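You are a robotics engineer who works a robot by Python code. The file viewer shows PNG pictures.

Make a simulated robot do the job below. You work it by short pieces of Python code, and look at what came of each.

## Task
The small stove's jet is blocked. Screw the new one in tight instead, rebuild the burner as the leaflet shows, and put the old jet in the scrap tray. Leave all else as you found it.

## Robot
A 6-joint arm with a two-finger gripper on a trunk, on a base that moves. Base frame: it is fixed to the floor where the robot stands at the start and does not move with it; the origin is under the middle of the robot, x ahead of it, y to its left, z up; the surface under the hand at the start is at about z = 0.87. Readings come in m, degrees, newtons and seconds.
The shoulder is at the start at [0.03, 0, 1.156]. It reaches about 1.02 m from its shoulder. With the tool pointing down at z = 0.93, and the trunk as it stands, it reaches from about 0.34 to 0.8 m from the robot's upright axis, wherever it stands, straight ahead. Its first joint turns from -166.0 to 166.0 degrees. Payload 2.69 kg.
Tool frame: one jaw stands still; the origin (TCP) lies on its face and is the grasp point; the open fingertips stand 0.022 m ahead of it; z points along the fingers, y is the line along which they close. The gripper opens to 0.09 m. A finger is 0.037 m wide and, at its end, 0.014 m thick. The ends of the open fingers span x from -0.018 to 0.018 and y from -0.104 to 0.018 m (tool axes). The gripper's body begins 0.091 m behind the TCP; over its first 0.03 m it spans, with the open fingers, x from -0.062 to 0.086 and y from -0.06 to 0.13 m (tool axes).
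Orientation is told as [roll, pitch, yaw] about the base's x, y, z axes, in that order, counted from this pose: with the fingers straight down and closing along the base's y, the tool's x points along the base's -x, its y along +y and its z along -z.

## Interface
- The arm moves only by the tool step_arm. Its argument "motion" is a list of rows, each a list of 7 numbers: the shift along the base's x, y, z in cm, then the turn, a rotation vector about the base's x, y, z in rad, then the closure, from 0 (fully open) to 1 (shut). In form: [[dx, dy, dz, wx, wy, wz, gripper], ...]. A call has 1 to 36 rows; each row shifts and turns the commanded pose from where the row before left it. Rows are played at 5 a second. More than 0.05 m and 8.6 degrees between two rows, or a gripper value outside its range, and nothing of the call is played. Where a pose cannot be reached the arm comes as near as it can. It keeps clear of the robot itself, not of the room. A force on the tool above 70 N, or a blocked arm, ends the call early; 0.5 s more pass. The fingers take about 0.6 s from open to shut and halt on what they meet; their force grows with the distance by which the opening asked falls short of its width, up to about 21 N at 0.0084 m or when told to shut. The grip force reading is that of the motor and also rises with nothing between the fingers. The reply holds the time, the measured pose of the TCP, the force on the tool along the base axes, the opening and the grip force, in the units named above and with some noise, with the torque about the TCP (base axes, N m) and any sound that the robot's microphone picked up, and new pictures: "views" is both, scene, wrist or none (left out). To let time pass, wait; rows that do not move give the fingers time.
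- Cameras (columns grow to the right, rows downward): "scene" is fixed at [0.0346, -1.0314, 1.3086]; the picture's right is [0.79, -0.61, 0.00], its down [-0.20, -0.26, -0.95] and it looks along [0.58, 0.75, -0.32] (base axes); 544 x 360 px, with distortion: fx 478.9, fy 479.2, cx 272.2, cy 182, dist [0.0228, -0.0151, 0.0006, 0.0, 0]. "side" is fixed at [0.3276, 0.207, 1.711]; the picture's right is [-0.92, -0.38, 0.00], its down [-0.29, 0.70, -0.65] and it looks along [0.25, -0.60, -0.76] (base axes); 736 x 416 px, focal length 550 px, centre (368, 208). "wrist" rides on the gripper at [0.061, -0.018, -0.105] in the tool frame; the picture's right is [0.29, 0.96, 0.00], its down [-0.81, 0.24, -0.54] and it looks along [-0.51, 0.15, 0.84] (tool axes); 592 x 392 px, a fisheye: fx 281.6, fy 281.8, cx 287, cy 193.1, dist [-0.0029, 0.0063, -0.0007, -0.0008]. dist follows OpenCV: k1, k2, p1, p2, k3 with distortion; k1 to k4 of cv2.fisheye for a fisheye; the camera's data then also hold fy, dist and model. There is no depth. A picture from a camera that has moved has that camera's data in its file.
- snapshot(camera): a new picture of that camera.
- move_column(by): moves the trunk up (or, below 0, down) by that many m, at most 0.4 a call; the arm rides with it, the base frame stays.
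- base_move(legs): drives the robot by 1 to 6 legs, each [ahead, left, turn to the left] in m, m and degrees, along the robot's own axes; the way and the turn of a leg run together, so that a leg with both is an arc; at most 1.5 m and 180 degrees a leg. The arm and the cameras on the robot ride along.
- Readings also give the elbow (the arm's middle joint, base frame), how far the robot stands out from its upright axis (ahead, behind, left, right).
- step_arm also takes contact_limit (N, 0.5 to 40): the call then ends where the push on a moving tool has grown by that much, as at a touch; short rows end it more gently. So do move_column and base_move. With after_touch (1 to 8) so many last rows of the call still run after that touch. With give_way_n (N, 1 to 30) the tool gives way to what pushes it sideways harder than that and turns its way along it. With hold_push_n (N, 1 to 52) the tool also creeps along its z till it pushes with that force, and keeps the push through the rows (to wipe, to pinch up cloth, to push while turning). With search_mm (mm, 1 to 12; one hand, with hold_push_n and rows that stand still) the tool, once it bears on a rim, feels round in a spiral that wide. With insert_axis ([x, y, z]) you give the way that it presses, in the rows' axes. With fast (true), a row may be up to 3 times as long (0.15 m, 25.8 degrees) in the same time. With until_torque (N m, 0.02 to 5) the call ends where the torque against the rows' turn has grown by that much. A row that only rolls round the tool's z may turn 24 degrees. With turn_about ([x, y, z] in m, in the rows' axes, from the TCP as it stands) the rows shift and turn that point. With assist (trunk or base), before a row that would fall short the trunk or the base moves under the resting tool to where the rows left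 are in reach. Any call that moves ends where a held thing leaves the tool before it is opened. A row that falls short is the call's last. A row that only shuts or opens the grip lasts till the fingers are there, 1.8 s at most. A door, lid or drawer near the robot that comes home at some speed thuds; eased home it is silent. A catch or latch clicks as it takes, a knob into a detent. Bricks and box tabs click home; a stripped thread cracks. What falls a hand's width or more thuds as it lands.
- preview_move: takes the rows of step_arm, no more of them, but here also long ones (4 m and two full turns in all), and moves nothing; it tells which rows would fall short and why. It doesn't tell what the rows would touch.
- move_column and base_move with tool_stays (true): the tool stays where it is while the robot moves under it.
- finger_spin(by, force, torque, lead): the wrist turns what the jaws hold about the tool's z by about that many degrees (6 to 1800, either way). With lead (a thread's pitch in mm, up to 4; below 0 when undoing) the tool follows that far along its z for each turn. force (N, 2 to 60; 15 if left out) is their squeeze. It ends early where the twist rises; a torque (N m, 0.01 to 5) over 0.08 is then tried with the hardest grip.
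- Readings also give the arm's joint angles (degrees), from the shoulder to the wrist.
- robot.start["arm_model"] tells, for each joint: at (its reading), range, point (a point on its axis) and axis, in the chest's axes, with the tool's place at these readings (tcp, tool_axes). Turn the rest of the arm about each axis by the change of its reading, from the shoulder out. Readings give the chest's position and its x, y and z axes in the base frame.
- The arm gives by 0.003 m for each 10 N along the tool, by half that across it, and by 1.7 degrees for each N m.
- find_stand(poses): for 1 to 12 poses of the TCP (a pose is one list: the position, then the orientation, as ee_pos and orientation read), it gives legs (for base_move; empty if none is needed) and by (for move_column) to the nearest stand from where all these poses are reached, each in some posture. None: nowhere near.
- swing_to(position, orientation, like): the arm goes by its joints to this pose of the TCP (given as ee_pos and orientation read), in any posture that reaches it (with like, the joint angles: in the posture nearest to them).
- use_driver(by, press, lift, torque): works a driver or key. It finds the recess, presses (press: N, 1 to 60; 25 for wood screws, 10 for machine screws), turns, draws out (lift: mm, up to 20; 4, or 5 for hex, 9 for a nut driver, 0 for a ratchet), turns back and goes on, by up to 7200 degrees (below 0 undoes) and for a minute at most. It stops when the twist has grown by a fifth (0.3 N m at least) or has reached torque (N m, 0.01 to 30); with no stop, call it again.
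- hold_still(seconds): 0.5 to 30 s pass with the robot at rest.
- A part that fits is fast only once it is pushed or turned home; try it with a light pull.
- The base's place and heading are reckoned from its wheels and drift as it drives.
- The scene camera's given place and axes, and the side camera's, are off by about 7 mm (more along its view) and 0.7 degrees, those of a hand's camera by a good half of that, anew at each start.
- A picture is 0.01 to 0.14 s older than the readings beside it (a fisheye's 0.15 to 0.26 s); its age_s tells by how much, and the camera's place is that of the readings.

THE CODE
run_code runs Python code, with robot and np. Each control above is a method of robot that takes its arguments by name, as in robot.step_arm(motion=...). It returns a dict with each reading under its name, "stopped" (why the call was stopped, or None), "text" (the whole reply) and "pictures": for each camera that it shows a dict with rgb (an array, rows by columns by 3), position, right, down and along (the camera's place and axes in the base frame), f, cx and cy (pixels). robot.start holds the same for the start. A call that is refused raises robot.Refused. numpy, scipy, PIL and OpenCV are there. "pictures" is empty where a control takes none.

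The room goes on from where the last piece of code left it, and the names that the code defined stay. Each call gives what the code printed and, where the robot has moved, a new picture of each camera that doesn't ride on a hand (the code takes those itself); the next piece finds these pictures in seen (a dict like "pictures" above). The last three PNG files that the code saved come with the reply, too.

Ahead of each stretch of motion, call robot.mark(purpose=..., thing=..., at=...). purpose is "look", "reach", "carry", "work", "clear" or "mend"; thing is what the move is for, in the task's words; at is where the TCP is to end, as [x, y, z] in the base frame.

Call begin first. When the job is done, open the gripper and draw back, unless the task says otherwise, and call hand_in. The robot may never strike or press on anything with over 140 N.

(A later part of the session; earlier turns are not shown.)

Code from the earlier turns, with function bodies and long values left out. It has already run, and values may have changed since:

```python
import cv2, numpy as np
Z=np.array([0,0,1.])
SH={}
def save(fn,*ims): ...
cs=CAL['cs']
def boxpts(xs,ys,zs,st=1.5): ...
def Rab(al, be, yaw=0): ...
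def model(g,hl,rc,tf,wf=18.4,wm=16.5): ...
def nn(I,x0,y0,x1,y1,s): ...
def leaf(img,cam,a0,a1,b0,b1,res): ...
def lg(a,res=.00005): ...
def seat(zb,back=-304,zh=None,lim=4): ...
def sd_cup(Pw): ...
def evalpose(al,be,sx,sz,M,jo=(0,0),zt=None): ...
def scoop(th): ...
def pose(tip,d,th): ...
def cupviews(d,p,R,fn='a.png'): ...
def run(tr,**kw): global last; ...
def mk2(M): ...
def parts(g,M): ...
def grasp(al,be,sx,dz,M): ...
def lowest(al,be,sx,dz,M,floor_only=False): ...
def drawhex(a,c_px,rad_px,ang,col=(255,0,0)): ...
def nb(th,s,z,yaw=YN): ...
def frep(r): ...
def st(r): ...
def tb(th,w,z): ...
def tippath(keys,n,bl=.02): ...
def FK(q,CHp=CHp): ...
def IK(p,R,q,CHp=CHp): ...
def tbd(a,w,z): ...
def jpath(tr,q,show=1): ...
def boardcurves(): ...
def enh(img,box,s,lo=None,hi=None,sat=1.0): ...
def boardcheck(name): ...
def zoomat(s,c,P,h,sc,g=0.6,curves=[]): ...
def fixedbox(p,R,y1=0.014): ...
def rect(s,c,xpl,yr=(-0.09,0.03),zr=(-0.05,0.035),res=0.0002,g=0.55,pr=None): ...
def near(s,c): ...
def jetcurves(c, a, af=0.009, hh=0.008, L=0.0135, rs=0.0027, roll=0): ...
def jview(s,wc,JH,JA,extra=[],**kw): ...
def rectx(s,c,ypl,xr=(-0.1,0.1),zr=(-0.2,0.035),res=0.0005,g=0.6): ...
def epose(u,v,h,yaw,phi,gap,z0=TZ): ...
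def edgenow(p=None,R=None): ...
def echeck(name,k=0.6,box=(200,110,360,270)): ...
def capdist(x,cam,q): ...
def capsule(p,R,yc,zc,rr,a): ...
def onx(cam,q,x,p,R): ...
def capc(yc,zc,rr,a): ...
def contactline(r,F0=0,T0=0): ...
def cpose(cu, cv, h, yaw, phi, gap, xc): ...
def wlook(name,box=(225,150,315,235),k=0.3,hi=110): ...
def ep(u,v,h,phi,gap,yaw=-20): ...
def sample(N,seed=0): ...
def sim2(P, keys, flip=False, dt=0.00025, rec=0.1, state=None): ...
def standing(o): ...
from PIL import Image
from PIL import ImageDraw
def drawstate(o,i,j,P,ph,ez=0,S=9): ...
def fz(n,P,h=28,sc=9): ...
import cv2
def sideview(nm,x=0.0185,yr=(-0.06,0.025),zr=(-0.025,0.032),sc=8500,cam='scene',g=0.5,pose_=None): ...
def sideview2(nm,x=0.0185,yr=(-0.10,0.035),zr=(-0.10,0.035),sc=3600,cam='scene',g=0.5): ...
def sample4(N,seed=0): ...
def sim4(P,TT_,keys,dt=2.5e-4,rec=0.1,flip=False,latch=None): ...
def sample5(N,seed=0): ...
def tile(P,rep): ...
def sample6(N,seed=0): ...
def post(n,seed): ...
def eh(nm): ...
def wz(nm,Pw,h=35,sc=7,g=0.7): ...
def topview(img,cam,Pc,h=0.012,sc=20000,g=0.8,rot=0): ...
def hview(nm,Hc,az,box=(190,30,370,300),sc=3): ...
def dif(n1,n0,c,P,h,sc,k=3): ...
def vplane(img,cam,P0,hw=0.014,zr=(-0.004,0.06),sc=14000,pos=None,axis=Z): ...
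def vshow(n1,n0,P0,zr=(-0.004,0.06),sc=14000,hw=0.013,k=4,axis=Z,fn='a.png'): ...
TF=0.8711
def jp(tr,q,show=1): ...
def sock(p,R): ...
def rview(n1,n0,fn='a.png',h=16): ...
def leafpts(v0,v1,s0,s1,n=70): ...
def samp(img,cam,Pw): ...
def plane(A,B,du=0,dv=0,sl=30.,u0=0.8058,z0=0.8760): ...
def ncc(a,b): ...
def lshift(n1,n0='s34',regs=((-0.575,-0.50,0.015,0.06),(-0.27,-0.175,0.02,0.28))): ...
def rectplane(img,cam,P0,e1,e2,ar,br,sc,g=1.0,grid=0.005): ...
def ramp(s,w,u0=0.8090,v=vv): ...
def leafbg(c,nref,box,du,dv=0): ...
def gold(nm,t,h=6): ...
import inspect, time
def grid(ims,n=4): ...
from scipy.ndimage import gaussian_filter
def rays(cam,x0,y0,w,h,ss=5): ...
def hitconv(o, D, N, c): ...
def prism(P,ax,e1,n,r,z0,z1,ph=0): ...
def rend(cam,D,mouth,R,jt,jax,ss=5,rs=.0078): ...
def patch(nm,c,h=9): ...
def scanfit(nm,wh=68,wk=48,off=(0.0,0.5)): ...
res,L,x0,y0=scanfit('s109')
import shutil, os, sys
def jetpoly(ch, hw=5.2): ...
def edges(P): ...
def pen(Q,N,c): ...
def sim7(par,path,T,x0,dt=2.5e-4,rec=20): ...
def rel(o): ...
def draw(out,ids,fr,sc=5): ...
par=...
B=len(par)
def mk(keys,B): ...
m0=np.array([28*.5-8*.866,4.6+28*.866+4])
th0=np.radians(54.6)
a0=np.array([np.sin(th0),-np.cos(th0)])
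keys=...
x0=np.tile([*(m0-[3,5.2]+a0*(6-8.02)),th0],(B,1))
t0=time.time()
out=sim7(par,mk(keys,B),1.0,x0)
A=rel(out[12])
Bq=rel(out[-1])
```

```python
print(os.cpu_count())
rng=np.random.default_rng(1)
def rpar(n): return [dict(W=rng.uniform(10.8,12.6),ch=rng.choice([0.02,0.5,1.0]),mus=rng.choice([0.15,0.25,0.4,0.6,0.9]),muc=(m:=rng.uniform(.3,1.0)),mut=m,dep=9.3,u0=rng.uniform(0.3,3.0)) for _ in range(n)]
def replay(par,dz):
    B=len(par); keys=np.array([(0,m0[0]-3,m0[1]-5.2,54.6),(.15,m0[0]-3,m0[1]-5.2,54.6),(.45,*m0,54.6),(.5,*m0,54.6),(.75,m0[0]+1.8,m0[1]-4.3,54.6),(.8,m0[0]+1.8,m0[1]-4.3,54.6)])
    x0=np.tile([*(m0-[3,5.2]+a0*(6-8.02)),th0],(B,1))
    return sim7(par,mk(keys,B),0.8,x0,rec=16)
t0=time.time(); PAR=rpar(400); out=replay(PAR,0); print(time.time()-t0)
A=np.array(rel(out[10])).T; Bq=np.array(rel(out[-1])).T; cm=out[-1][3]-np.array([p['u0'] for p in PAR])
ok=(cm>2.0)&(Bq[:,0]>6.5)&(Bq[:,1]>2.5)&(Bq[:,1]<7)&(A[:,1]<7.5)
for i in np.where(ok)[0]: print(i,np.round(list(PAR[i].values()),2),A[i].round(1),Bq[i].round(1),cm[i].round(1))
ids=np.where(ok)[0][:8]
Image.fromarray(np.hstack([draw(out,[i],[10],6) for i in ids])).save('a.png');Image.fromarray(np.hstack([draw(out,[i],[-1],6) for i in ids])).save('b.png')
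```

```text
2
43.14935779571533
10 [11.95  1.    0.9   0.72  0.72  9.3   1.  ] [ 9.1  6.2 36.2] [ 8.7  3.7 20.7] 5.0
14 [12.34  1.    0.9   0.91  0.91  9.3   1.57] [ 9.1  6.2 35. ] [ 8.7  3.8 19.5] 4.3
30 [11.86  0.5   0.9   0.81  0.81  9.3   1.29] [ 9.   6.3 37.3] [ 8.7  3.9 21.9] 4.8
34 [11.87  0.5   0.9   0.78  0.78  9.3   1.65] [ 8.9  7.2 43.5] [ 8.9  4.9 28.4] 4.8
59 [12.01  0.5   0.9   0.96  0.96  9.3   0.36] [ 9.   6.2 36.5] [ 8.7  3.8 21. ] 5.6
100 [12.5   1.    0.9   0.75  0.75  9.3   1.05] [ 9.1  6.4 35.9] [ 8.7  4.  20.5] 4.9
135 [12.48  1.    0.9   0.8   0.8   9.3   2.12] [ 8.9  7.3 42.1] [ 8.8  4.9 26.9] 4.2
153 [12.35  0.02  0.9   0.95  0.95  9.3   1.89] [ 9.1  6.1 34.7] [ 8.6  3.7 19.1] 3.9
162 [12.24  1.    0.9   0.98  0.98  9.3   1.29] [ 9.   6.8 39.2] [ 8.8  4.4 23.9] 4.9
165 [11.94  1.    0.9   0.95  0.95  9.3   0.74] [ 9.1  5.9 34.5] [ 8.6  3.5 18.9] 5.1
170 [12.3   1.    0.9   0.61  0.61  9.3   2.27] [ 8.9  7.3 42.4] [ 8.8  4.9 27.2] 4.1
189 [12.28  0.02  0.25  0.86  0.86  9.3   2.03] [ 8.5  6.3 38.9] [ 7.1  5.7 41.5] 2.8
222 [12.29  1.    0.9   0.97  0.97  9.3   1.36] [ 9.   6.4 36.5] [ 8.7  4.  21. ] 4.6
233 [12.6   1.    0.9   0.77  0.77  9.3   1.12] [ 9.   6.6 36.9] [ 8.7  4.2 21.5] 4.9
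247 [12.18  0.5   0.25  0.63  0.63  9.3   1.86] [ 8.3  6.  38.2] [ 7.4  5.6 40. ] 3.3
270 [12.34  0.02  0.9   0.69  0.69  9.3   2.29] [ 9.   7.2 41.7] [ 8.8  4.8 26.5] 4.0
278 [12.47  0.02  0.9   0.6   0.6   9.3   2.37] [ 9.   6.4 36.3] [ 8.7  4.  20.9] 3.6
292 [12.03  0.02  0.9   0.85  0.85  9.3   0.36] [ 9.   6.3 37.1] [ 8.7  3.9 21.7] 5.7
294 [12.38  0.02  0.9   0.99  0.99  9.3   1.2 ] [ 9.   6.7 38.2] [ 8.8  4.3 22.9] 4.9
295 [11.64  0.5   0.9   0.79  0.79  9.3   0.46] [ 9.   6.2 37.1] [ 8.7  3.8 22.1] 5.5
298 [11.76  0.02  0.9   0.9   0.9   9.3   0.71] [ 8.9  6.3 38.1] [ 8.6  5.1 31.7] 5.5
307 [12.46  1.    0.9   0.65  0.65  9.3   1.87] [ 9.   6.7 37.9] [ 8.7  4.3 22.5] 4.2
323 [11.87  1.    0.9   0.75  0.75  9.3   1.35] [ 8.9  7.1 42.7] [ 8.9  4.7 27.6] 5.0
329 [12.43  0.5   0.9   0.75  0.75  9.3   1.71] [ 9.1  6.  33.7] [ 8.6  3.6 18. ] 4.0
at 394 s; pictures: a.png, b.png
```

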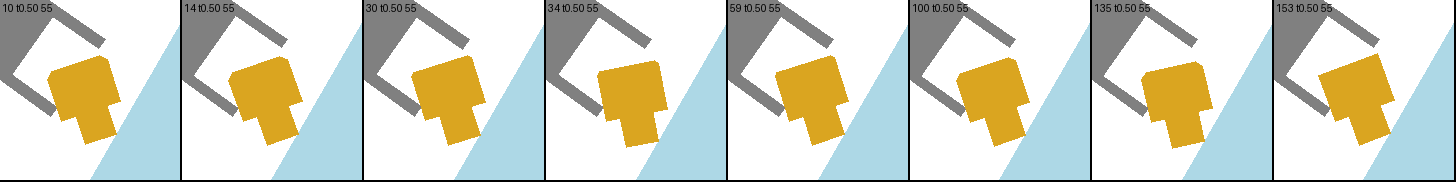

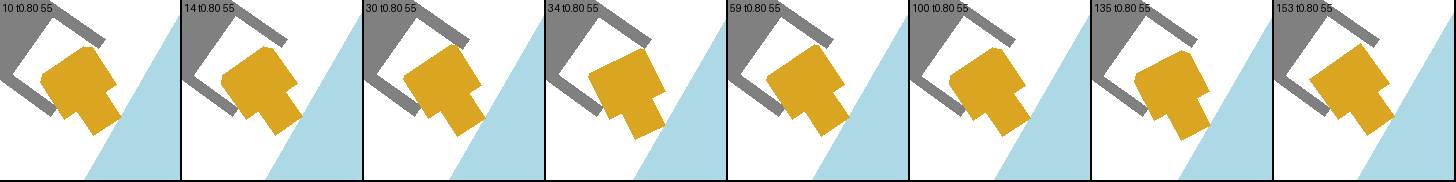

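```python
def initstate(par,m,thd):
    th=np.radians(thd); a=np.array([np.sin(th),-np.cos(th)]); b=np.array([np.cos(th),np.sin(th)]); X=[]
    for p in par:
        L=m-b*p['W']/2; tj=th-np.radians(p['ph']); ja=np.array([np.sin(tj),-np.cos(tj)]); jb=np.array([np.cos(tj),np.sin(tj)])
        com=L+jb*5.2+ja*(5.28-p['l']); X.append([*com,tj])
        P=np.vstack(jetpoly(p['ch']))-[5.28,0]; Pw=com+P[:,:1]*ja+P[:,1:]*jb
        p['u0']=float((Pw[:,0]-(Pw[:,1]-4.6)*150/259.8).max())
        loc=np.stack([(Pw-m)@a,(Pw-m)@b],1); 
        Hh=Pw[None,:6]; lip=np.array([[m+b*p['W']/2]]); p['bad']=bool(((loc[:,0]<0)&(loc[:,1]>p['W']/2)).any() or pen(lip,*edges(Hh))[0].max()>0)
    return np.array(X)
def rpar2(n):
    out=[]
    while len(out)<n:
        p=dict(W=rng.uniform(10.7,12.4),ch=rng.choice([0.02,0.5,1.0]),mus=rng.choice([0.15,0.22,0.3,0.45,0.7,1.0]),muc=(m:=rng.uniform(.25,1.0)),mut=m,dep=9.3,ph=rng.uniform(15,50),l=rng.uniform(4,8.2))
        initstate([p],m0,54.6)
        if not p['bad']: out.append(p)
    return out
PAR=rpar2(900); X0=initstate(PAR,m0,54.6); B=len(PAR)
keys=[(0,*m0,54.6),(.08,*m0,54.6),(.33,m0[0]+1.5,m0[1]-4.3,54.6),(.36,m0[0]+1.5,m0[1]-4.3,54.6)]
t0=time.time(); out=sim7(PAR,mk(keys,B),.36,X0,rec=18); print(time.time()-t0)
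A=np.array(rel(out[4])).T; Bq=np.array(rel(out[-1])).T; cm=out[-1][3]-np.array([p['u0'] for p in PAR])
def imerr(nm):
    t,R,x0,y0,im=patch(nm,'scene',8); D=rays(cs['scene'],x0,y0,16,16,4); y=im[...,0]-im[...,2]; L=im.mean(-1)
    bg=gaussian_filter(np.clip(-5.5-5*(L-30)/120,-11,-5),1.15); msk=np.zeros((16,16),bool); msk[6:15,5:15]=1
    a=R[:,2]; b=np.cross(np.cross(a,-Z),a); b/=np.linalg.norm(b); yy=(y-bg)
    def f(p_,de,ph):
        jax=a*np.cos(np.radians(ph))+b*np.sin(np.radians(ph)); m=t+Z*.0005
        H,K,S=rend(cs['scene'],D,m,R,m+(a*p_+b*de)/1000,jax,4); G=gaussian_filter(H*68+K*55,1.17); best=(99,)
        for sx in (-.8,-.4,0,.4):
            for sy in (-.4,0,.4):
                g=cv2.warpAffine(G,np.float32([[1,0,sx],[0,1,sy]]),(16,16))[msk]; k=np.clip(g@yy[msk]/(g@g+1e-9),.75,1.4); e=np.sqrt(np.mean((k*g-yy[msk])**2))+.15*np.hypot(sx,sy)
                best=min(best,(e,sx,sy,k))
        return best
    return f
f7,f9=imerr('s107'),imerr('s109')
cand=np.where((cm>1.8)&(Bq[:,0]>5)&(Bq[:,0]<12))[0]; print(len(cand))
E=np.array([[f7(*A[i])[0],f9(*Bq[i])[0]] for i in cand]); o=np.argsort((E**2).sum(1))
for j in o[:45]: i=cand[j]; p=PAR[i]; print(i,'W%.1f ch%.1f mus%.2f muc%.2f'%(p['W'],p['ch'],p['mus'],p['muc']),A[i].round(1),Bq[i].round(1),cm[i].round(1),E[j].round(2))
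ids=cand[o[:8]]
Image.fromarray(np.vstack([np.hstack([draw(out,[i],[f],6) for i in ids]) for f in (4,-1)])).save('a.png')
```

```text
55.80624771118164
388
735 W11.2 ch0.5 mus0.70 muc0.43 [10.4  5.  26.6] [ 9.6  4.5 25.9] 3.0 [1.14 1.  ]
628 W11.2 ch1.0 mus0.22 muc0.33 [ 9.4  5.4 32.4] [ 8.8  4.8 30.1] 3.2 [1.21 1.03]
616 W11.3 ch0.0 mus0.30 muc0.83 [10.5  5.2 26.8] [ 9.5  4.7 26.8] 2.7 [1.15 1.11]
586 W11.7 ch0.0 mus1.00 muc0.74 [ 9.3  5.2 30.1] [ 9.1  5.  29.1] 3.6 [1.17 1.11]
609 W11.6 ch0.5 mus0.22 muc0.92 [ 9.3  5.2 30.5] [ 8.8  4.5 27.3] 3.2 [1.16 1.13]
266 W11.3 ch0.0 mus0.45 muc0.40 [ 9.6  5.3 30.9] [ 9.   5.1 31.4] 3.2 [1.23 1.1 ]
424 W11.2 ch0.5 mus1.00 muc0.51 [10.   4.8 26.8] [ 9.7  4.2 23.6] 3.4 [1.23 1.1 ]
694 W10.7 ch1.0 mus0.30 muc0.46 [ 9.   5.2 34.1] [ 8.7  5.2 35.3] 3.6 [1.24 1.1 ]
88 W11.3 ch0.0 mus0.45 muc0.72 [ 9.   5.3 32.6] [ 8.7  5.2 33.3] 3.5 [1.16 1.18]
66 W11.3 ch0.5 mus0.45 muc0.94 [ 9.1  5.4 32.7] [ 8.6  5.1 33.3] 3.3 [1.17 1.18]
34 W11.5 ch0.0 mus0.30 muc0.66 [10.4  5.4 27.6] [ 9.2  4.9 28.7] 2.5 [1.25 1.11]
851 W11.1 ch1.0 mus0.30 muc0.41 [ 9.3  5.1 31.3] [ 9.   4.7 29. ] 3.5 [1.26 1.11]
203 W11.3 ch0.5 mus0.30 muc0.51 [10.   4.7 25.7] [ 9.4  4.3 24.6] 3.2 [1.27 1.1 ]
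196 W11.0 ch0.0 mus0.45 muc0.58 [10.3  4.8 26.4] [ 9.7  4.6 26.9] 3.3 [1.33 1.03]
467 W11.2 ch1.0 mus0.45 muc0.59 [ 9.8  5.5 31.4] [ 8.9  4.6 28.4] 2.8 [1.31 1.06]
516 W11.0 ch0.5 mus1.00 muc0.71 [ 9.7  4.9 28.6] [ 9.5  4.7 28. ] 3.6 [1.29 1.09]
795 W10.7 ch0.5 mus0.45 muc0.86 [ 8.8  5.2 35.6] [ 8.6  5.2 36.1] 3.6 [1.29 1.11]
346 W10.8 ch0.5 mus1.00 muc0.45 [ 9.8  5.7 34. ] [ 9.6  4.7 28.3] 3.5 [1.34 1.05]
835 W11.0 ch0.5 mus0.22 muc0.83 [ 9.6  5.3 31.4] [ 8.9  5.  31.9] 3.1 [1.33 1.07]
702 W10.8 ch0.0 mus1.00 muc0.63 [10.5  5.7 31.3] [ 9.6  4.6 27.7] 2.8 [1.38 1.02]
879 W10.9 ch0.0 mus0.70 muc0.26 [ 8.9  5.5 35.8] [ 8.6  5.3 36. ] 3.5 [1.19 1.23]
69 W11.1 ch0.5 mus0.45 muc0.33 [10.   5.  27.9] [ 9.4  4.9 28.9] 3.3 [1.22 1.21]
789 W11.3 ch0.5 mus0.15 muc0.71 [10.1  5.4 29.6] [ 9.2  4.3 25.3] 2.8 [1.29 1.14]
530 W11.6 ch0.0 mus0.70 muc0.50 [ 9.   5.3 31.9] [ 8.7  5.2 32.3] 3.6 [1.17 1.27]
437 W11.3 ch0.0 mus0.30 muc0.84 [ 9.7  5.2 29.4] [ 9.1  4.9 30. ] 3.2 [1.35 1.08]
797 W11.1 ch0.0 mus0.70 muc0.27 [ 9.7  5.1 29.7] [ 9.3  4.9 29.9] 3.4 [1.3  1.15]
315 W10.8 ch0.0 mus0.70 muc0.38 [ 9.6  4.8 29.1] [ 9.4  4.8 29.5] 3.7 [1.33 1.11]
202 W11.7 ch0.5 mus0.45 muc0.66 [ 8.9  5.  29.7] [ 8.6  4.7 28.7] 3.5 [1.23 1.22]
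318 W11.0 ch1.0 mus0.22 muc0.58 [10.   4.9 28.1] [ 9.3  4.  24. ] 3.0 [1.24 1.24]
820 W11.8 ch0.5 mus0.45 muc0.32 [ 9.4  5.6 31.5] [ 8.5  5.  30.5] 3.0 [1.25 1.23]
723 W10.8 ch1.0 mus0.45 muc0.53 [ 9.8  5.8 34.3] [ 8.7  5.2 34.8] 2.7 [1.38 1.09]
299 W11.7 ch0.5 mus0.45 muc0.40 [ 9.7  5.8 32.4] [ 8.7  5.  30.6] 2.8 [1.32 1.17]
338 W10.8 ch0.5 mus0.45 muc0.32 [ 9.8  5.9 34.6] [ 8.7  5.2 35.3] 2.7 [1.38 1.1 ]
617 W11.2 ch1.0 mus0.15 muc0.50 [ 9.7  5.6 32.5] [ 8.9  4.3 26.1] 2.9 [1.27 1.24]
349 W10.8 ch1.0 mus0.22 muc0.72 [ 9.7  5.8 34.9] [ 8.6  5.2 35.8] 2.7 [1.33 1.21]
401 W11.3 ch1.0 mus0.70 muc0.69 [ 9.1  5.7 34.6] [ 8.5  5.3 34.9] 3.2 [1.24 1.31]
608 W11.3 ch0.0 mus0.22 muc0.96 [ 9.6  5.8 33.7] [ 8.5  5.2 34.1] 2.6 [1.29 1.28]
718 W11.0 ch1.0 mus0.22 muc0.55 [ 9.5  5.  30. ] [ 9.1  4.3 26.3] 3.3 [1.39 1.17]
236 W10.9 ch0.0 mus0.30 muc0.70 [ 9.   5.7 36.8] [ 8.3  5.4 37.6] 3.1 [1.24 1.34]
183 W11.4 ch1.0 mus0.70 muc0.83 [ 9.6  5.3 30.3] [ 8.7  4.5 28.2] 2.8 [1.24 1.34]
649 W10.7 ch0.5 mus1.00 muc0.52 [ 9.5  5.2 32. ] [ 9.3  4.9 30.5] 3.7 [1.4  1.17]
117 W11.0 ch0.0 mus0.15 muc0.86 [ 9.8  6.  34.8] [ 8.5  5.2 35.7] 2.5 [1.38 1.21]
4 W11.4 ch1.0 mus0.22 muc0.37 [ 9.8  5.9 33.1] [ 8.5  4.7 30.1] 2.4 [1.37 1.23]
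165 W10.7 ch1.0 mus0.22 muc0.93 [10.   6.1 35.3] [ 8.6  5.2 35.8] 2.3 [1.52 1.05]
886 W11.1 ch0.0 mus1.00 muc0.28 [ 9.   6.  38.3] [ 8.9  5.1 32.5] 3.7 [1.51 1.09]
at 394 s; pictures: a.png
```

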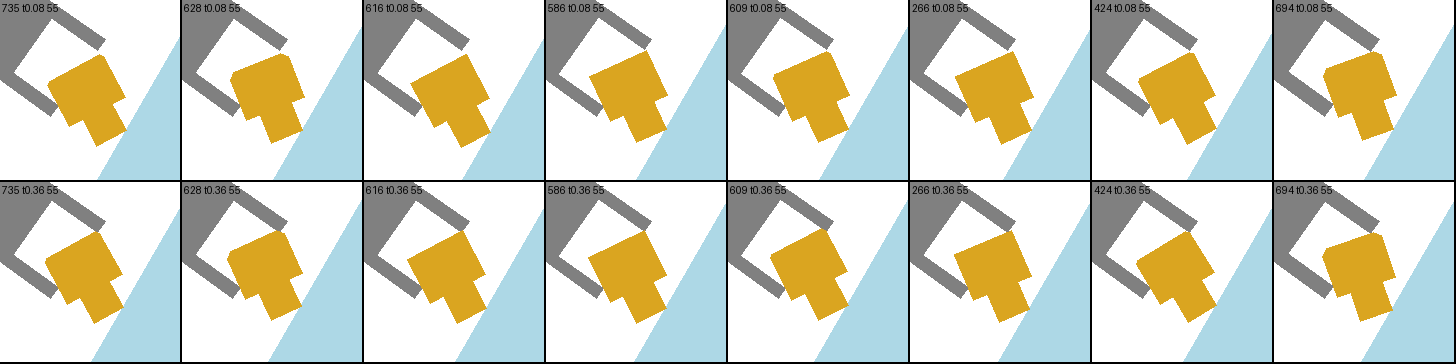

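```python
POST=cand[o[:60]]; XP=out[-1][1][POST].copy(); PP=[dict(PAR[i],u0=out[-1][3][i]) for i in POST]
m1=np.array([m0[0]+1.5,m0[1]-4.3]); print(m1,(0.8996-TF)*1000)
tt=np.array([.5,.866]); nn=np.array([.866,-.5])  # up-slope, into the card
def bvec(th): th=np.radians(th); return np.array([np.cos(th),np.sin(th)])
def avec(th): th=np.radians(th); return np.array([np.sin(th),-np.cos(th)])
def trial(mans,noise=.6,T=1.2,PP=PP,XP=XP,seed=0):
    # mans: list of arrays of keys (frac,u,z,tilt)
    r_=np.random.default_rng(seed); n=len(PP); B=n*len(mans); ts=np.linspace(0,1,201)
    Kk=np.stack([np.stack([np.interp(ts,np.array(m)[:,0],np.array(m)[:,j]) for j in (1,2,3)],1) for m in mans]); Kk=np.repeat(Kk,n,0)
    e1=np.tile(r_.normal(0,noise,(n,2)),(len(mans),1)); e2=np.tile(r_.normal(0,noise*.6,(n,2)),(len(mans),1))
    Kk[:,:,:2]+=e1[:,None,:]*np.clip(ts/.08,0,1)[None,:,None]+e2[:,None,:]*ts[None,:,None]
    def path(t):
        x=min(t/T*200,199.999); i=int(x); return Kk[:,i]+(Kk[:,i+1]-Kk[:,i])*(x-i)
    o_=sim7(PP*len(mans),path,T,np.tile(XP,(len(mans),1)),rec=12); R_=np.array(rel(o_[-1])).T; c=o_[-1][3]-np.array([p['u0'] for p in PP*len(mans)])
    for k in range(len(mans)):
        r=R_[k*n:(k+1)*n]; good=(r[:,0]<7)&(abs(r[:,2])<18)&(abs(r[:,1])<3.2); lost=(np.hypot(r[:,0],r[:,1])>16); bad=(abs(r[:,2])>50)&~lost
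        print(k,'seated %d  stuck %d  turned %d  lost %d'%(good.sum(),(~good&~lost&~bad).sum(),bad.sum(),lost.sum()),'card %.1f'%np.median(c[k*n:(k+1)*n]),'median',np.median(r,0).round(1))
    return o_,R_
def rot_about(f0,f1,m,th0,th1,piv,d=(0,0),n=8):
    P=m+bvec(th0)*piv; return [(f0+(f1-f0)*x,*(P-bvec(th0+(th1-th0)*x)*piv+np.array(d)*x),th0+(th1-th0)*x) for x in np.linspace(0,1,n)]
def then(k,f,d,th=None): return k+[(f,k[-1][1]+d[0],k[-1][2]+d[1],k[-1][3] if th is None else th)]
mans=[]
for the in (35,22):
    for dd in (nn*0.5,nn*1.0-tt*4):
        k=rot_about(0,.6,m1,54.6,the,-5.6,dd); mans.append(then(k,1,nn*4-tt*6))
mans.append([(0,*m1,54.6),(.7,*(m1-tt*12-nn*.3),54.6),(1,*(m1-tt*16+nn*5),54.6)])
mans.append(then(rot_about(0,.6,m1,54.6,85,5.6,nn*.5),1,nn*5-tt*4))
mans.append(then(rot_about(0,.6,m1,54.6,85,-5.6,nn*.5),1,nn*5-tt*4))
t0=time.time(); o_,R_=trial(mans,T=1.0); print(time.time()-t0)
Image.fromarray(draw(o_,[k*60+1 for k in range(len(mans))],[0,2,4,6,7,8,10,12],5)).save('a.png')
```

```text
[ 8.572 28.548] 28.49999999999997
0 seated 2  stuck 55  turned 1  lost 2 card 4.8 median [ 8.3  5.4 35. ]
1 seated 2  stuck 54  turned 2  lost 2 card 5.2 median [ 8.3  5.3 34.7]
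2 seated 5  stuck 52  turned 0  lost 3 card 5.0 median [ 8.8  4.7 26.8]
3 seated 1  stuck 55  turned 2  lost 2 card 5.5 median [ 8.6  5.1 30.8]
4 seated 8  stuck 41  turned 9  lost 2 card 4.5 median [ 8.3  6.4 37.1]
5 seated 0  stuck 22  turned 38  lost 0 card 9.6 median [ 4.7  7.3 72.3]
6 seated 0  stuck 24  turned 33  lost 3 card 3.0 median [ 2.8  8.5 82.1]
75.45546317100525
at 394 s; pictures: a.png
```

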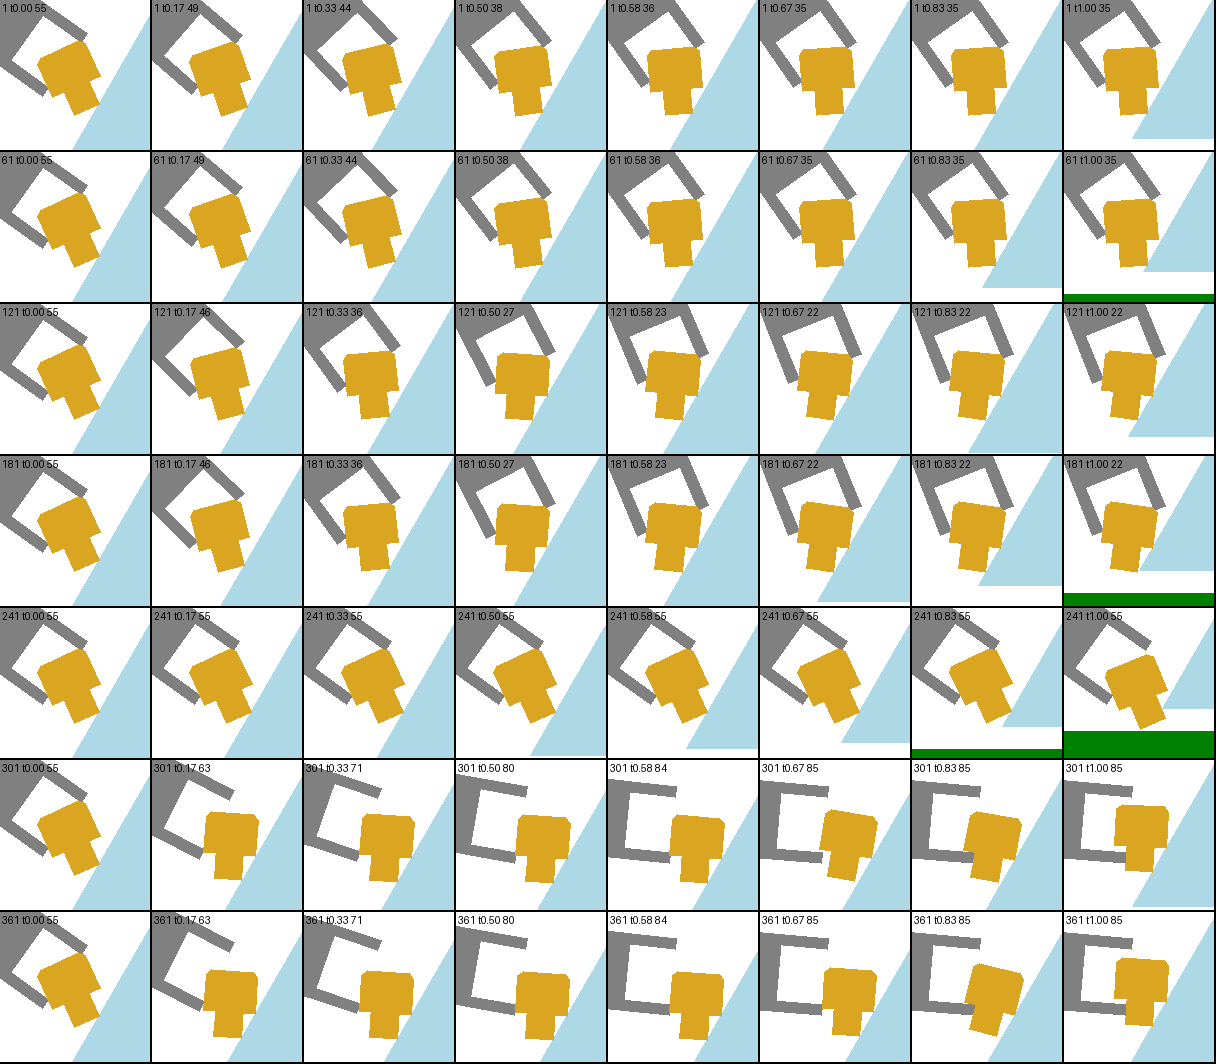

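```python
src=inspect.getsource(sim7) if False else None
def sim8(par,path,T,x0,dt=4e-4,rec=12):
    B=len(par); g=9810.; G=lambda k:np.array([p[k] for p in par],float); f=np.complex128
    cz=lambda A:A[...,0]+1j*A[...,1]
    H=cz(np.array([jetpoly(p['ch'],p.get('hw',5.2))[0] for p in par])-[5.28,0]); tc=np.array([p.get('tc',0.02) for p in par])[:,None]
    K=cz(np.array([jetpoly(0.1)[1]]*B)-[5.28,0]); K=np.concatenate([K[:,:2],K[:,2:3]-tc,K[:,2:3]-1j*tc,K[:,3:4]+1j*tc,K[:,3:4]-tc],1)
    def ed(P):
        N,c=edges(np.stack([P.real,P.imag],-1)); return cz(N),c
    nH,cH=ed(H); nK,cK=ed(K); JP=np.concatenate([H,K[:,2:]],1); nj=JP.shape[1]
    W=G('W')[:,None]/2; dep=G('dep')[:,None]; lips=np.concatenate([1j*W,7.8j+0*W,-1j*W,-7.8j+0*W],1)
    u0=G('u0').copy(); eh_=np.array([p.get('eh',4.6) for p in par])[:,None]; x=cz(np.array(x0)[:,:2]); a=np.array(x0)[:,2].copy(); v=0*x; w=0*a; I=17.; k=1.2e6; cn=300.;ct=90.
    M=np.concatenate([np.repeat(G(n)[:,None],c,1) for n,c in (('mus',nj+8),('muc',nj+2),('mut',nj))],1); isS=np.arange(M.shape[1])<nj+8; isC=(~isS)&(np.arange(M.shape[1])<2*nj+10)
    n1=-.866+.5j; n2=-.87-.49j; s=0; out=[]; n=int(T/dt); sp=path(0.); off=0*x; dot=lambda p,q:p.real*q.real+p.imag*q.imag; Fm=np.zeros(B)
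    for it in range(n):
        s1=path((it+1)*dt); sv=(s1-sp)/dt; sp=s1; m=cz(sp)+off; es=(-1j*np.exp(1j*np.radians(sp[:,2])))[:,None]; ej=(-1j*np.exp(1j*a))[:,None]; X=x[:,None]
        P=X+JP*ej; q=(P-m[:,None])*es.conj(); y=abs(q.imag); sg=np.sign(q.imag)
        d1=np.stack([-q.real,y-W,7.8-y]); i=d1.argmin(0); dw=d1.min(0); nw=np.where(i==0,1,np.where(i==1,-1j*sg,1j*sg))
        db=-dep-q.real; ub=(db>dw)&(y<7); dw=np.where(ub,db,dw); nw=np.where(ub,1,nw)*es
        Lp=m[:,None]+lips*es; Ce=u0[:,None]+1j*eh_; O=np.concatenate([Lp,Ce],1); ql=((O-X)*ej.conj())[:,:,None]; dd=[];nr=[]
        for N_,c_ in ((nH,cH),(nK,cK)):
            d=dot(ql,N_[:,None,:])-c_[:,None,:]; i=d.argmax(-1); dd.append(-d.max(-1)); nr.append(-np.take_along_axis(N_,i,1)*ej)
        c1=-dot(P-Ce,n1); c2=-dot(P-Ce,n2)
        Q=np.concatenate([P,Lp,Lp,Ce,Ce,P,P],1); D=np.concatenate([dw,dd[0][:,:4],dd[1][:,:4],dd[0][:,4:],dd[1][:,4:],np.minimum(c1,c2),-P.imag],1)
        Nn=np.concatenate([nw,nr[0][:,:4],nr[1][:,:4],nr[0][:,4:],nr[1][:,4:],np.where(c1<c2,n1,n2),0*P+1j],1)
        r=Q-X; vq=(v[:,None]+1j*w[:,None]*r-isS*(cz(sv)[:,None]+1j*np.radians(sv[:,2:])*(Q-m[:,None])))*Nn.conj()
        fn=np.where(D>0,np.maximum(0,k*D-cn*vq.real),0); lim=M*fn; s=np.clip(s+vq.imag*dt,-lim/(k*.4),lim/(k*.4)); F=(fn+1j*np.clip(-k*.4*s-ct*vq.imag,-lim,lim))*Nn
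        v=(v+dt*(F.sum(1)-1j*g))*(1-dt*8); w=(w+dt*(r.conj()*F).imag.sum(1)/I)*(1-dt*8); x=x+v*dt; a=a+w*dt
        u0+=np.clip((-(F.real*isC).sum(1)-16*g)/k*.3,0,.03)+np.clip(np.minimum(-dot(Lp-Ce,n1),-dot(Lp-Ce,n2)).max(1),0,.03)
        Fs=-(F*isS).sum(1); off=off+(Fs/4e5-off)*.02; Fm=np.maximum(Fm,abs(off)*2)
        if (it+1)%(n//rec)==0 or it==0:
            un=lambda A:np.stack([A.real,A.imag],-1); bx=lambda a0,a1,b0,b1:un(m[:,None]+np.concatenate([a0+1j*b0+0*W,a0+1j*b1+0*W,a1+1j*b1+0*W,a1+1j*b0+0*W],1)*es)
            out.append((it*dt,np.c_[x.real,x.imag,a],np.c_[m.real,m.imag,sp[:,2]],u0.copy(),un(X+H*ej),un(X+K*ej),[bx(-20,0,W,7.8),bx(-20,0,-7.8,-W),bx(-20,-dep,-7,7)],Fm.copy()))
    return out
sim7_=sim7; sim7=sim8
for p in PP: p['tc']=float(rng.choice([0.02,0.02,0.5])); p['eh']=4.6
def stage1(th,ex,zend,fr=.5):
    k=rot_about(0,fr,m1,54.6,th,-5.6,nn*ex*.6-tt*3); s_=(k[-1][2]-zend)/.866
    return then(k,1,-tt*s_+np.array([ex*.4,0]))
mans=[stage1(th,ex,z) for th,z in ((54.6,9.5),(45,9.5),(35,9.5),(25,9.5)) for ex in (1.5,)]
for m_ in mans: print(np.round(m_[-1],1))
t0=time.time(); o_,R_=trial(mans,T=.72); print(time.time()-t0)
for k in range(len(mans)):
    X=o_[-1][1][k*60:(k+1)*60]; print(k,'tilt',np.percentile(np.degrees(X[:,2]),[5,15,50,85,95]).round(0),'com z',np.percentile(X[:,1],[5,15,50,85,95]).round(1),'F',np.percentile(o_[-1][7][k*60:(k+1)*60],[50,90]).round(1))
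Image.fromarray(np.vstack([np.hstack([draw(o_,[k*60+i],[-1],5) for i in range(9)]) for k in range(len(mans))])).save('a.png')
```

```text
[ 1.  -0.8  9.5 54.6]
[ 1.   0.3  9.5 45. ]
[ 1.   1.3  9.5 35. ]
[ 1.   2.3  9.5 25. ]
0 seated 0  stuck 54  turned 6  lost 0 card 0.0 median [ 9.2  4.5 33.1]
1 seated 0  stuck 56  turned 4  lost 0 card 0.0 median [ 9.5  3.6 24.5]
2 seated 2  stuck 56  turned 2  lost 0 card 0.0 median [ 8.5  5.2 33.5]
3 seated 4  stuck 52  turned 4  lost 0 card 0.2 median [ 8.4  5.1 31.1]
3.928574562072754
0 tilt [-3. 10. 22. 56. 74.] com z [7.3 8.  8.4 9.1 9.8] F [1.3 1.9]
1 tilt [-8. 10. 20. 34. 55.] com z [7.2 8.1 8.3 8.8 9.5] F [1.4 2. ]
2 tilt [-7. -5.  1. 27. 48.] com z [7.5 8.  8.4 9.  9.7] F [1.4 2.3]
3 tilt [-16. -13.  -6.  15.  40.] com z [ 7.4  8.   8.4  9.2 11.5] F [1.4 2.3]
Traceback (most recent call last):
  File "code215", line 44, in <module>
    Image.fromarray(np.vstack([np.hstack([draw(o_,[k*60+i],[-1],5) for i in range(9)]) for k in range(len(mans))])).save('a.png')
                                          ~~~~^^^^^^^^^^^^^^^^^^^^
  File "code211", line 64, in draw
    t,x,sp,u0,Hw,Kw,Ww=out[f]; I_=Image.new('RGB',(30*sc,30*sc),'white'); D=ImageDraw.Draw(I_); c=sp[i,:2]+[2,-2]
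    ^^^^^^^^^^^^^^^^^^
ValueError: too many values to unpack (expected 7)
at 394 s; pictures: none, as the robot has not moved
```

```python
def draw(out,ids,fr,sc=5):
    rows=[]
    for i in ids:
        row=[]
        for f in fr:
            t,x,sp,u0,Hw,Kw,Ww=out[f][:7]; I_=Image.new('RGB',(30*sc,30*sc),'white'); D=ImageDraw.Draw(I_); c=sp[i,:2]+[1,-1]
            P=lambda A:[((a[0]-c[0]+15)*sc,(15-a[1]+c[1])*sc) for a in A]
            D.polygon(P(np.array([[0,4.6],[150,264.4],[170,264.4],[40,0],[2.6,0]])+[u0[i],0]),fill='lightblue'); D.polygon(P([[-500,0],[500,0],[500,-50],[-500,-50]]),fill='green')
            for w in Ww: D.polygon(P(w[i]),fill='gray')
            D.polygon(P(Hw[i]),fill='goldenrod'); D.polygon(P(Kw[i]),fill='goldenrod'); D.text((2,2),'%d t%.2f %.0f'%(i,t,sp[i,2]),fill='black'); row.append(np.pad(np.array(I_),((0,2),(0,2),(0,0))))
        rows.append(np.hstack(row))
    return np.vstack(rows)
Image.fromarray(np.vstack([np.hstack([draw(o_,[k*60+i],[-1],5) for i in range(9)]) for k in range(len(mans))])).save('a.png')
Image.fromarray(draw(o_,[120,121,122,180,181],[0,2,4,6,8,9,10,11,12],5)).save('b.png')
```

```text
at 394 s; pictures: a.png, b.png
```

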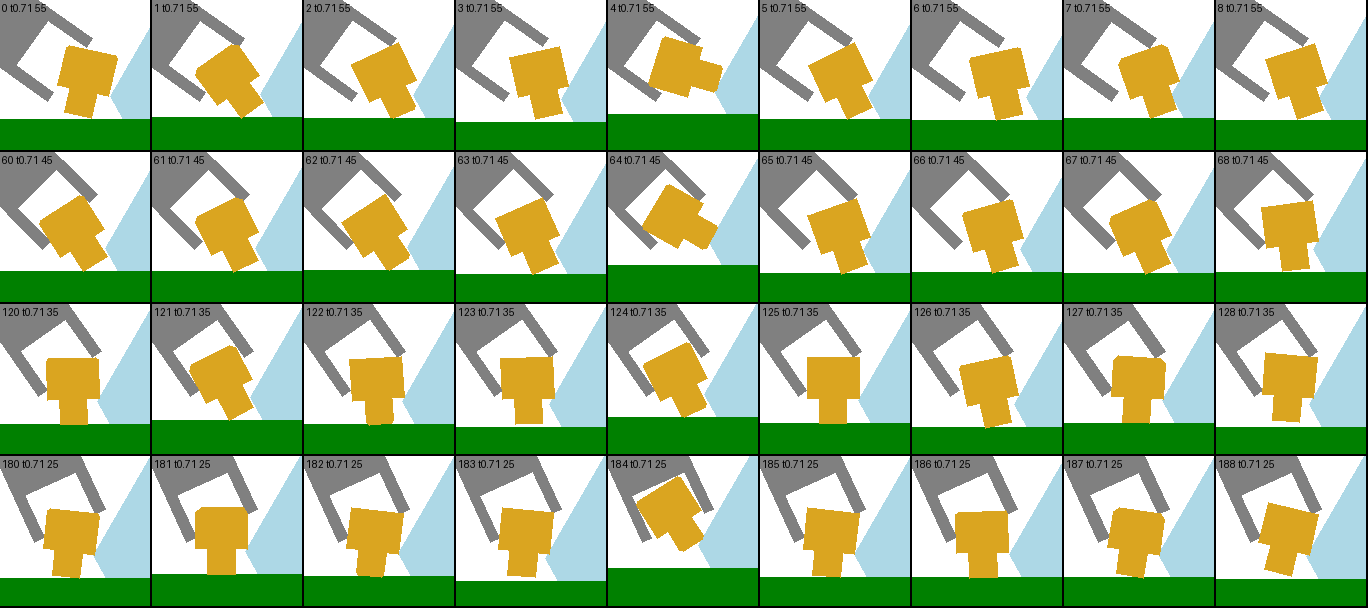

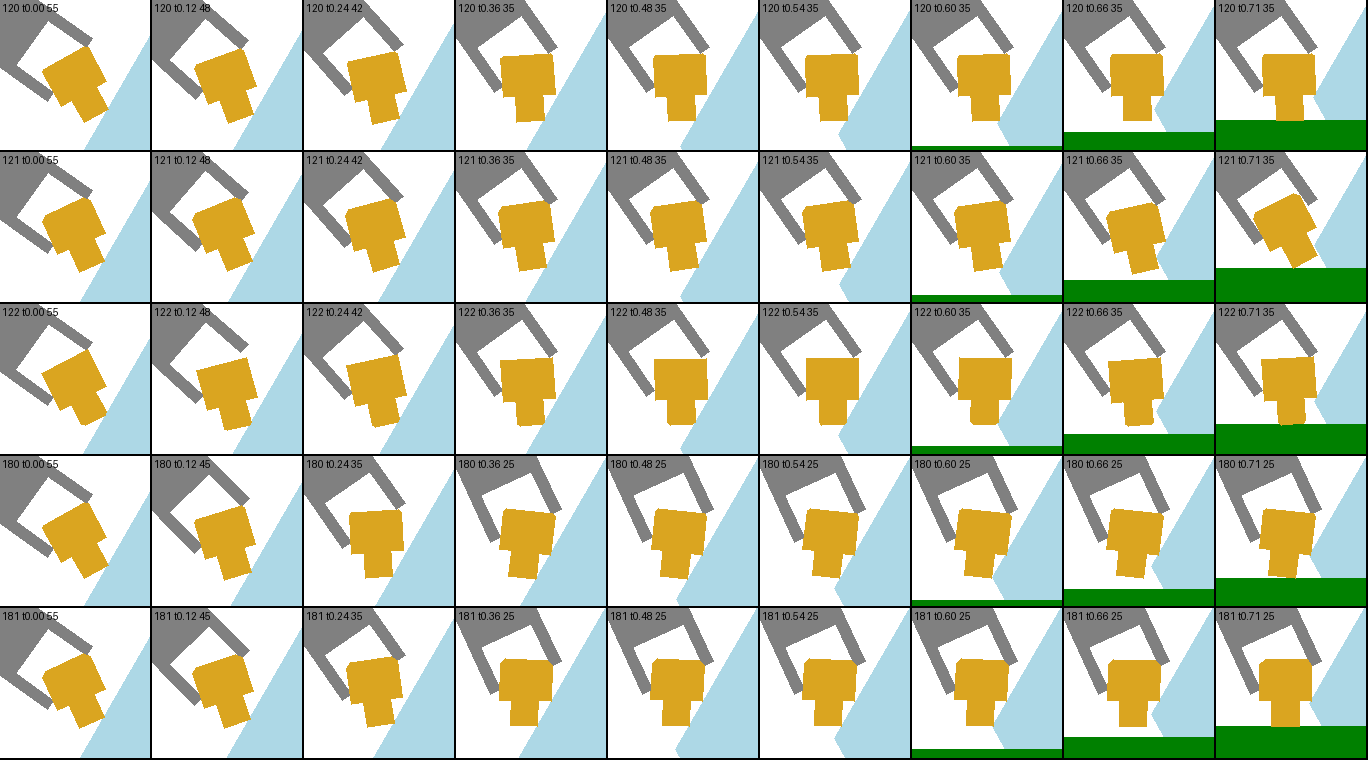

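```python
def evalm(mans,noise=.7,T=1.08,PP=PP,XP=XP,seed=0):
    r_=np.random.default_rng(seed); n=len(PP); ts=np.linspace(0,1,201)
    Kk=np.stack([np.stack([np.interp(ts,np.array(m)[:,0],np.array(m)[:,j]) for j in (1,2,3)],1) for m in mans]); Kk=np.repeat(Kk,n,0)
    e1=np.tile(r_.normal(0,noise,(n,2)),(len(mans),1)); e2=np.tile(r_.normal(0,noise*.7,(n,2)),(len(mans),1))
    Kk[:,:,:2]+=e1[:,None,:]*np.clip(ts/.08,0,1)[None,:,None]+e2[:,None,:]*np.clip(ts*1.5,0,1)[None,:,None]
    def path(t):
        x=min(t/T*200,199.999); i=int(x); return Kk[:,i]+(Kk[:,i+1]-Kk[:,i])*(x-i)
    o_=sim8(PP*len(mans),path,T,np.tile(XP,(len(mans),1)),rec=18); R_=np.array(rel(o_[-1])).T; c=(o_[-1][3]-np.array([p['u0'] for p in PP*len(mans)])).reshape(-1,n)
    good=((R_[:,0]<7)&(abs(R_[:,2])<18)&(abs(R_[:,1])<3.2)).reshape(-1,n); bad=((np.hypot(R_[:,0],R_[:,1])>16)|(abs(R_[:,2])>50)).reshape(-1,n); F=o_[-1][7].reshape(-1,n)
    return good,bad,c,F,o_
def mkman(x): return [(0,*m1,54.6),(.25,x[0],20,x[1]),(.48,x[2],x[3],x[4]),(.64,x[5],x[6],x[7]),(.8,x[8],x[9],max(x[10],10)),(1,x[11],5.2,max(x[12],10))]
mu=np.array([7.5,38,2,10,30,2,11.5,18,2,11,12,2,12.]); sd=np.array([1.5,8,1.5,1,7,1.5,1.2,5,1.5,1.5,4,2,4.])
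for gen in range(9):
    Xs=mu+sd*rng.normal(size=(22,len(mu))); Xs[0]=mu; sel=rng.choice(60,40,replace=False)
    good,bad,c,F,_=evalm([mkman(x) for x in Xs],PP=[PP[i] for i in sel],XP=XP[sel],seed=gen)
    sc=good.mean(1)-bad.mean(1)*1.5-.02*c.mean(1)-.01*F.mean(1); oo=np.argsort(-sc)[:6]
    mu=.3*mu+.7*Xs[oo].mean(0); sd=.6*sd+.4*Xs[oo].std(0)+.02*sd
    print(gen,'mean',good[0].mean(),bad[0].mean(),'best',sc[oo[0]].round(2),good[oo[0]].mean(),c[oo[0]].mean().round(1),mu.round(1))
```

```text
0 mean 0.55 0.2 best 0.43 0.65 1.7 [ 7.9 36.1  1.6 10.6 28.5  2.7 11.3 18.6  2.6 11.3 13.   1.5 11.7]
1 mean 0.6 0.2 best 0.47 0.7 2.1 [ 8.  36.1  1.8 10.6 29.6  2.5 11.5 18.   3.  10.9 10.4  1.3 10.6]
2 mean 0.45 0.3 best 0.38 0.575 2.0 [ 8.3 36.1  2.3 10.6 29.7  2.7 11.8 19.   2.9 10.8 10.3  1.2 10.1]
3 mean 0.5 0.25 best 0.4 0.7 2.0 [ 7.9 33.2  2.  11.  29.3  3.  11.3 18.   2.8 11.1 10.3  0.9  6.3]
4 mean 0.575 0.275 best 0.6 0.8 1.3 [ 7.7 31.5  2.5 10.9 30.6  2.3 11.5 19.3  3.  11.1 10.3  0.6  4.3]
5 mean 0.35 0.3 best 0.38 0.675 1.8 [ 8.  28.7  2.4 10.9 30.   1.4 11.6 17.1  2.8 11.3 12.   0.4  5.4]
6 mean 0.725 0.15 best 0.59 0.725 1.1 [ 7.8 29.4  2.3 10.7 29.5  1.7 11.8 16.8  2.5 11.8 14.4  0.7  4. ]
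7 mean 0.65 0.125 best 0.48 0.725 1.4 [ 7.7 29.7  1.8 10.8 30.   1.7 11.5 18.7  2.5 12.2 14.7  0.9  4.4]
8 mean 0.525 0.1 best 0.52 0.725 1.4 [ 7.6 31.7  1.6 10.9 29.4  1.7 11.8 21.   2.1 12.4 14.6  1.1  4. ]
at 394 s; pictures: none, as the robot has not moved
```

```python
good,bad,c,F,o_=evalm([mkman(mu)],seed=5)
print(good.mean(),bad.mean())
ids=list(np.where(bad[0])[0][:4])+list(np.where(~bad[0]&~good[0])[0][:3])
Image.fromarray(draw(o_,ids,[3,5,7,9,11,13,15,16,18],5)).save('a.png')
# stage 1 only: how upright is the jet after backing off?
def mks(x): return [(0,*m1,54.6),(.3,x[0],20,x[1]),(.62,x[2],x[3],x[4]),(.85,x[5],x[6],x[7]),(1,x[8],16,x[7])]
mu2=np.array([7.7,30,2,10.5,29,1.7,12,20,1.5]); sd2=np.array([1,6,1,.8,5,1.2,1,5,1.5])
def upr(o_,n):
    X=o_[-1][1]; return ((abs(np.degrees(X[:,2]))<14)&(X[:,1]>7)&(X[:,1]<9)).reshape(-1,n)
for gen in range(8):
    Xs=mu2+sd2*rng.normal(size=(20,len(mu2))); Xs[0]=mu2
    good,bad,c,F,o2=evalm([mks(x) for x in Xs],T=.9,seed=gen+20); u_=upr(o2,60)
    sc=u_.mean(1)-.015*c.mean(1)-.01*F.mean(1); oo=np.argsort(-sc)[:5]
    mu2=.3*mu2+.7*Xs[oo].mean(0); sd2=.62*sd2+.4*Xs[oo].std(0)
    print(gen,'mean',u_[0].mean().round(2),'best',u_[oo[0]].mean().round(2),c[oo[0]].mean().round(1),mu2.round(1))
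```

```text
0.7166666666666667 0.16666666666666666
0 mean 0.7 best 0.77 0.9 [ 7.7 31.3  2.3 10.5 29.2  1.4 12.2 20.7  1.5]
1 mean 0.77 best 0.78 0.9 [ 7.9 32.1  2.2 10.  29.9  1.  12.  20.7  1.2]
2 mean 0.68 best 0.7 0.4 [ 8.  30.2  2.4 10.1 29.4  1.3 12.5 21.1  1.1]
3 mean 0.82 best 0.85 0.6 [ 8.  30.2  2.5  9.9 28.8  1.3 12.7 20.1  0.8]
4 mean 0.77 best 0.77 0.7 [ 8.  30.8  2.5  9.9 29.   0.9 12.7 19.8  0.6]
5 mean 0.88 best 0.88 0.7 [ 8.1 30.8  2.5 10.  28.6  0.6 13.1 18.9  0.7]
6 mean 0.77 best 0.83 0.8 [ 8.1 30.7  2.5 10.1 28.4  0.6 12.7 18.8  0.6]
7 mean 0.77 best 0.85 0.6 [ 8.  30.9  2.6 10.  28.7  0.6 12.8 19.1  0.8]
at 394 s; pictures: a.png
```

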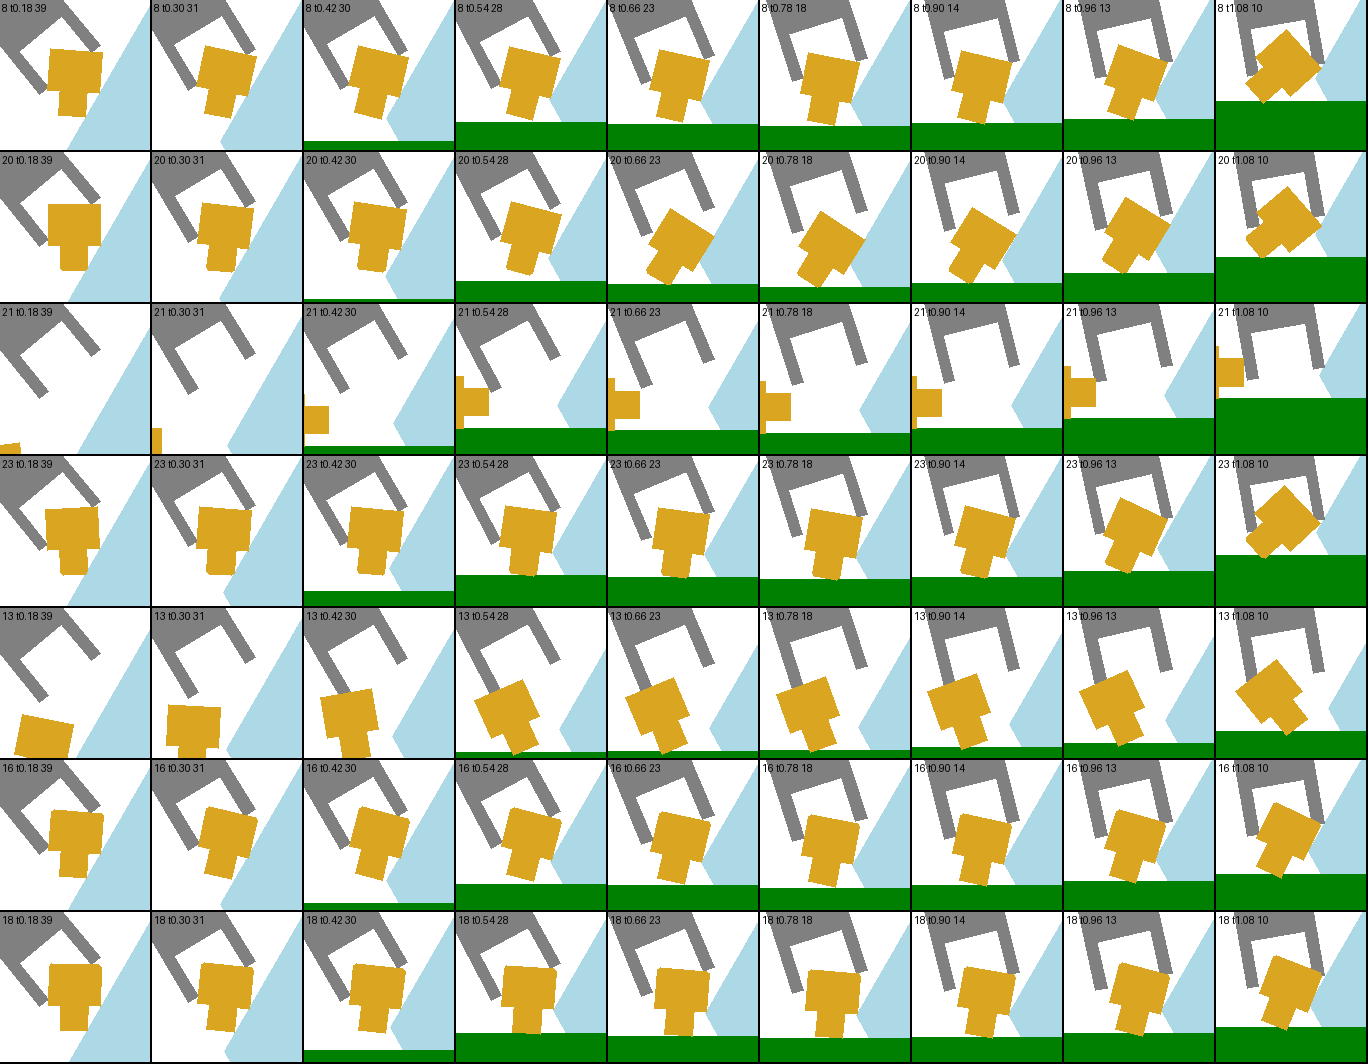

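```python
def mk2(x): return [(0,*m1,54.6),(.2,x[0],20,x[1]),(.42,x[2],x[3],x[4]),(.62,x[5],x[6],x[7]),(.82,x[8],x[9],max(x[10],10)),(1,x[11],4.8+max(x[12]-10,0)*.04,max(x[12],10))]
def cem(mk_,mu,sd,gens,seed=0,nc=22,T=1.08,**kw):
    for gen in range(gens):
        Xs=mu+sd*rng.normal(size=(nc,len(mu))); Xs[0]=mu
        good,bad,c,F,_=evalm([mk_(x) for x in Xs],seed=gen+seed,T=T,**kw)
        sc=good.mean(1)-bad.mean(1)*1.5-.012*c.mean(1)-.01*F.mean(1); oo=np.argsort(-sc)[:5]
        mu=.3*mu+.7*Xs[oo].mean(0); sd=.62*sd+.4*Xs[oo].std(0)
        print(gen,'mean %.2f %.2f best %.2f %.2f card %.1f'%(good[0].mean(),bad[0].mean(),good[oo[0]].mean(),bad[oo[0]].mean(),c[oo[0]].mean()),mu.round(1))
    return mu,sd
t0=time.time()
muB,sdB=cem(mk2,np.array([6.5,50,1.5,10,47,2,9,35,2,8,22,1,15.]),np.array([1,5,1.2,1,6,2,1.2,7,2.5,1.5,6,3,5.]),8); print(time.time()-t0)
```

```text
0 mean 0.40 0.15 best 0.38 0.08 card 2.3 [ 6.4 49.8  1.4 10.3 46.6  3.2  9.4 33.9  1.6  8.1 24.6  0.8 14.7]
1 mean 0.47 0.08 best 0.55 0.07 card 1.7 [ 6.2 50.5  1.3 10.5 45.6  2.4  9.6 31.1  2.3  8.2 25.9  0.6 13.9]
2 mean 0.37 0.18 best 0.40 0.10 card 1.6 [ 6.2 51.3  1.2 10.5 43.2  1.6  9.6 33.4  2.   8.6 28.  -0.1 13. ]
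3 mean 0.37 0.08 best 0.45 0.12 card 0.8 [ 6.2 49.4  1.1 10.7 41.9  1.5 10.1 31.5  1.4  8.5 27.1 -0.2 12.7]
4 mean 0.37 0.10 best 0.62 0.15 card 1.4 [ 5.9 48.7  1.  11.  41.2  1.9 10.4 30.4  1.6  8.9 27.2 -0.1 12.3]
5 mean 0.48 0.10 best 0.58 0.07 card 1.1 [ 5.8 47.8  0.9 11.2 40.9  1.6 10.7 33.4  1.7  9.  25.7  0.5 12.2]
6 mean 0.53 0.13 best 0.53 0.08 card 0.7 [ 5.9 46.2  0.7 11.3 40.9  1.5 10.8 33.1  1.2  9.  27.3  0.2 12.3]
7 mean 0.58 0.05 best 0.73 0.07 card 1.9 [ 5.9 43.2  0.6 11.2 39.3  1.7 11.6 32.9  1.4  8.9 25.6  0.8 12.1]
280.4284989833832
at 394 s; pictures: none, as the robot has not moved
```

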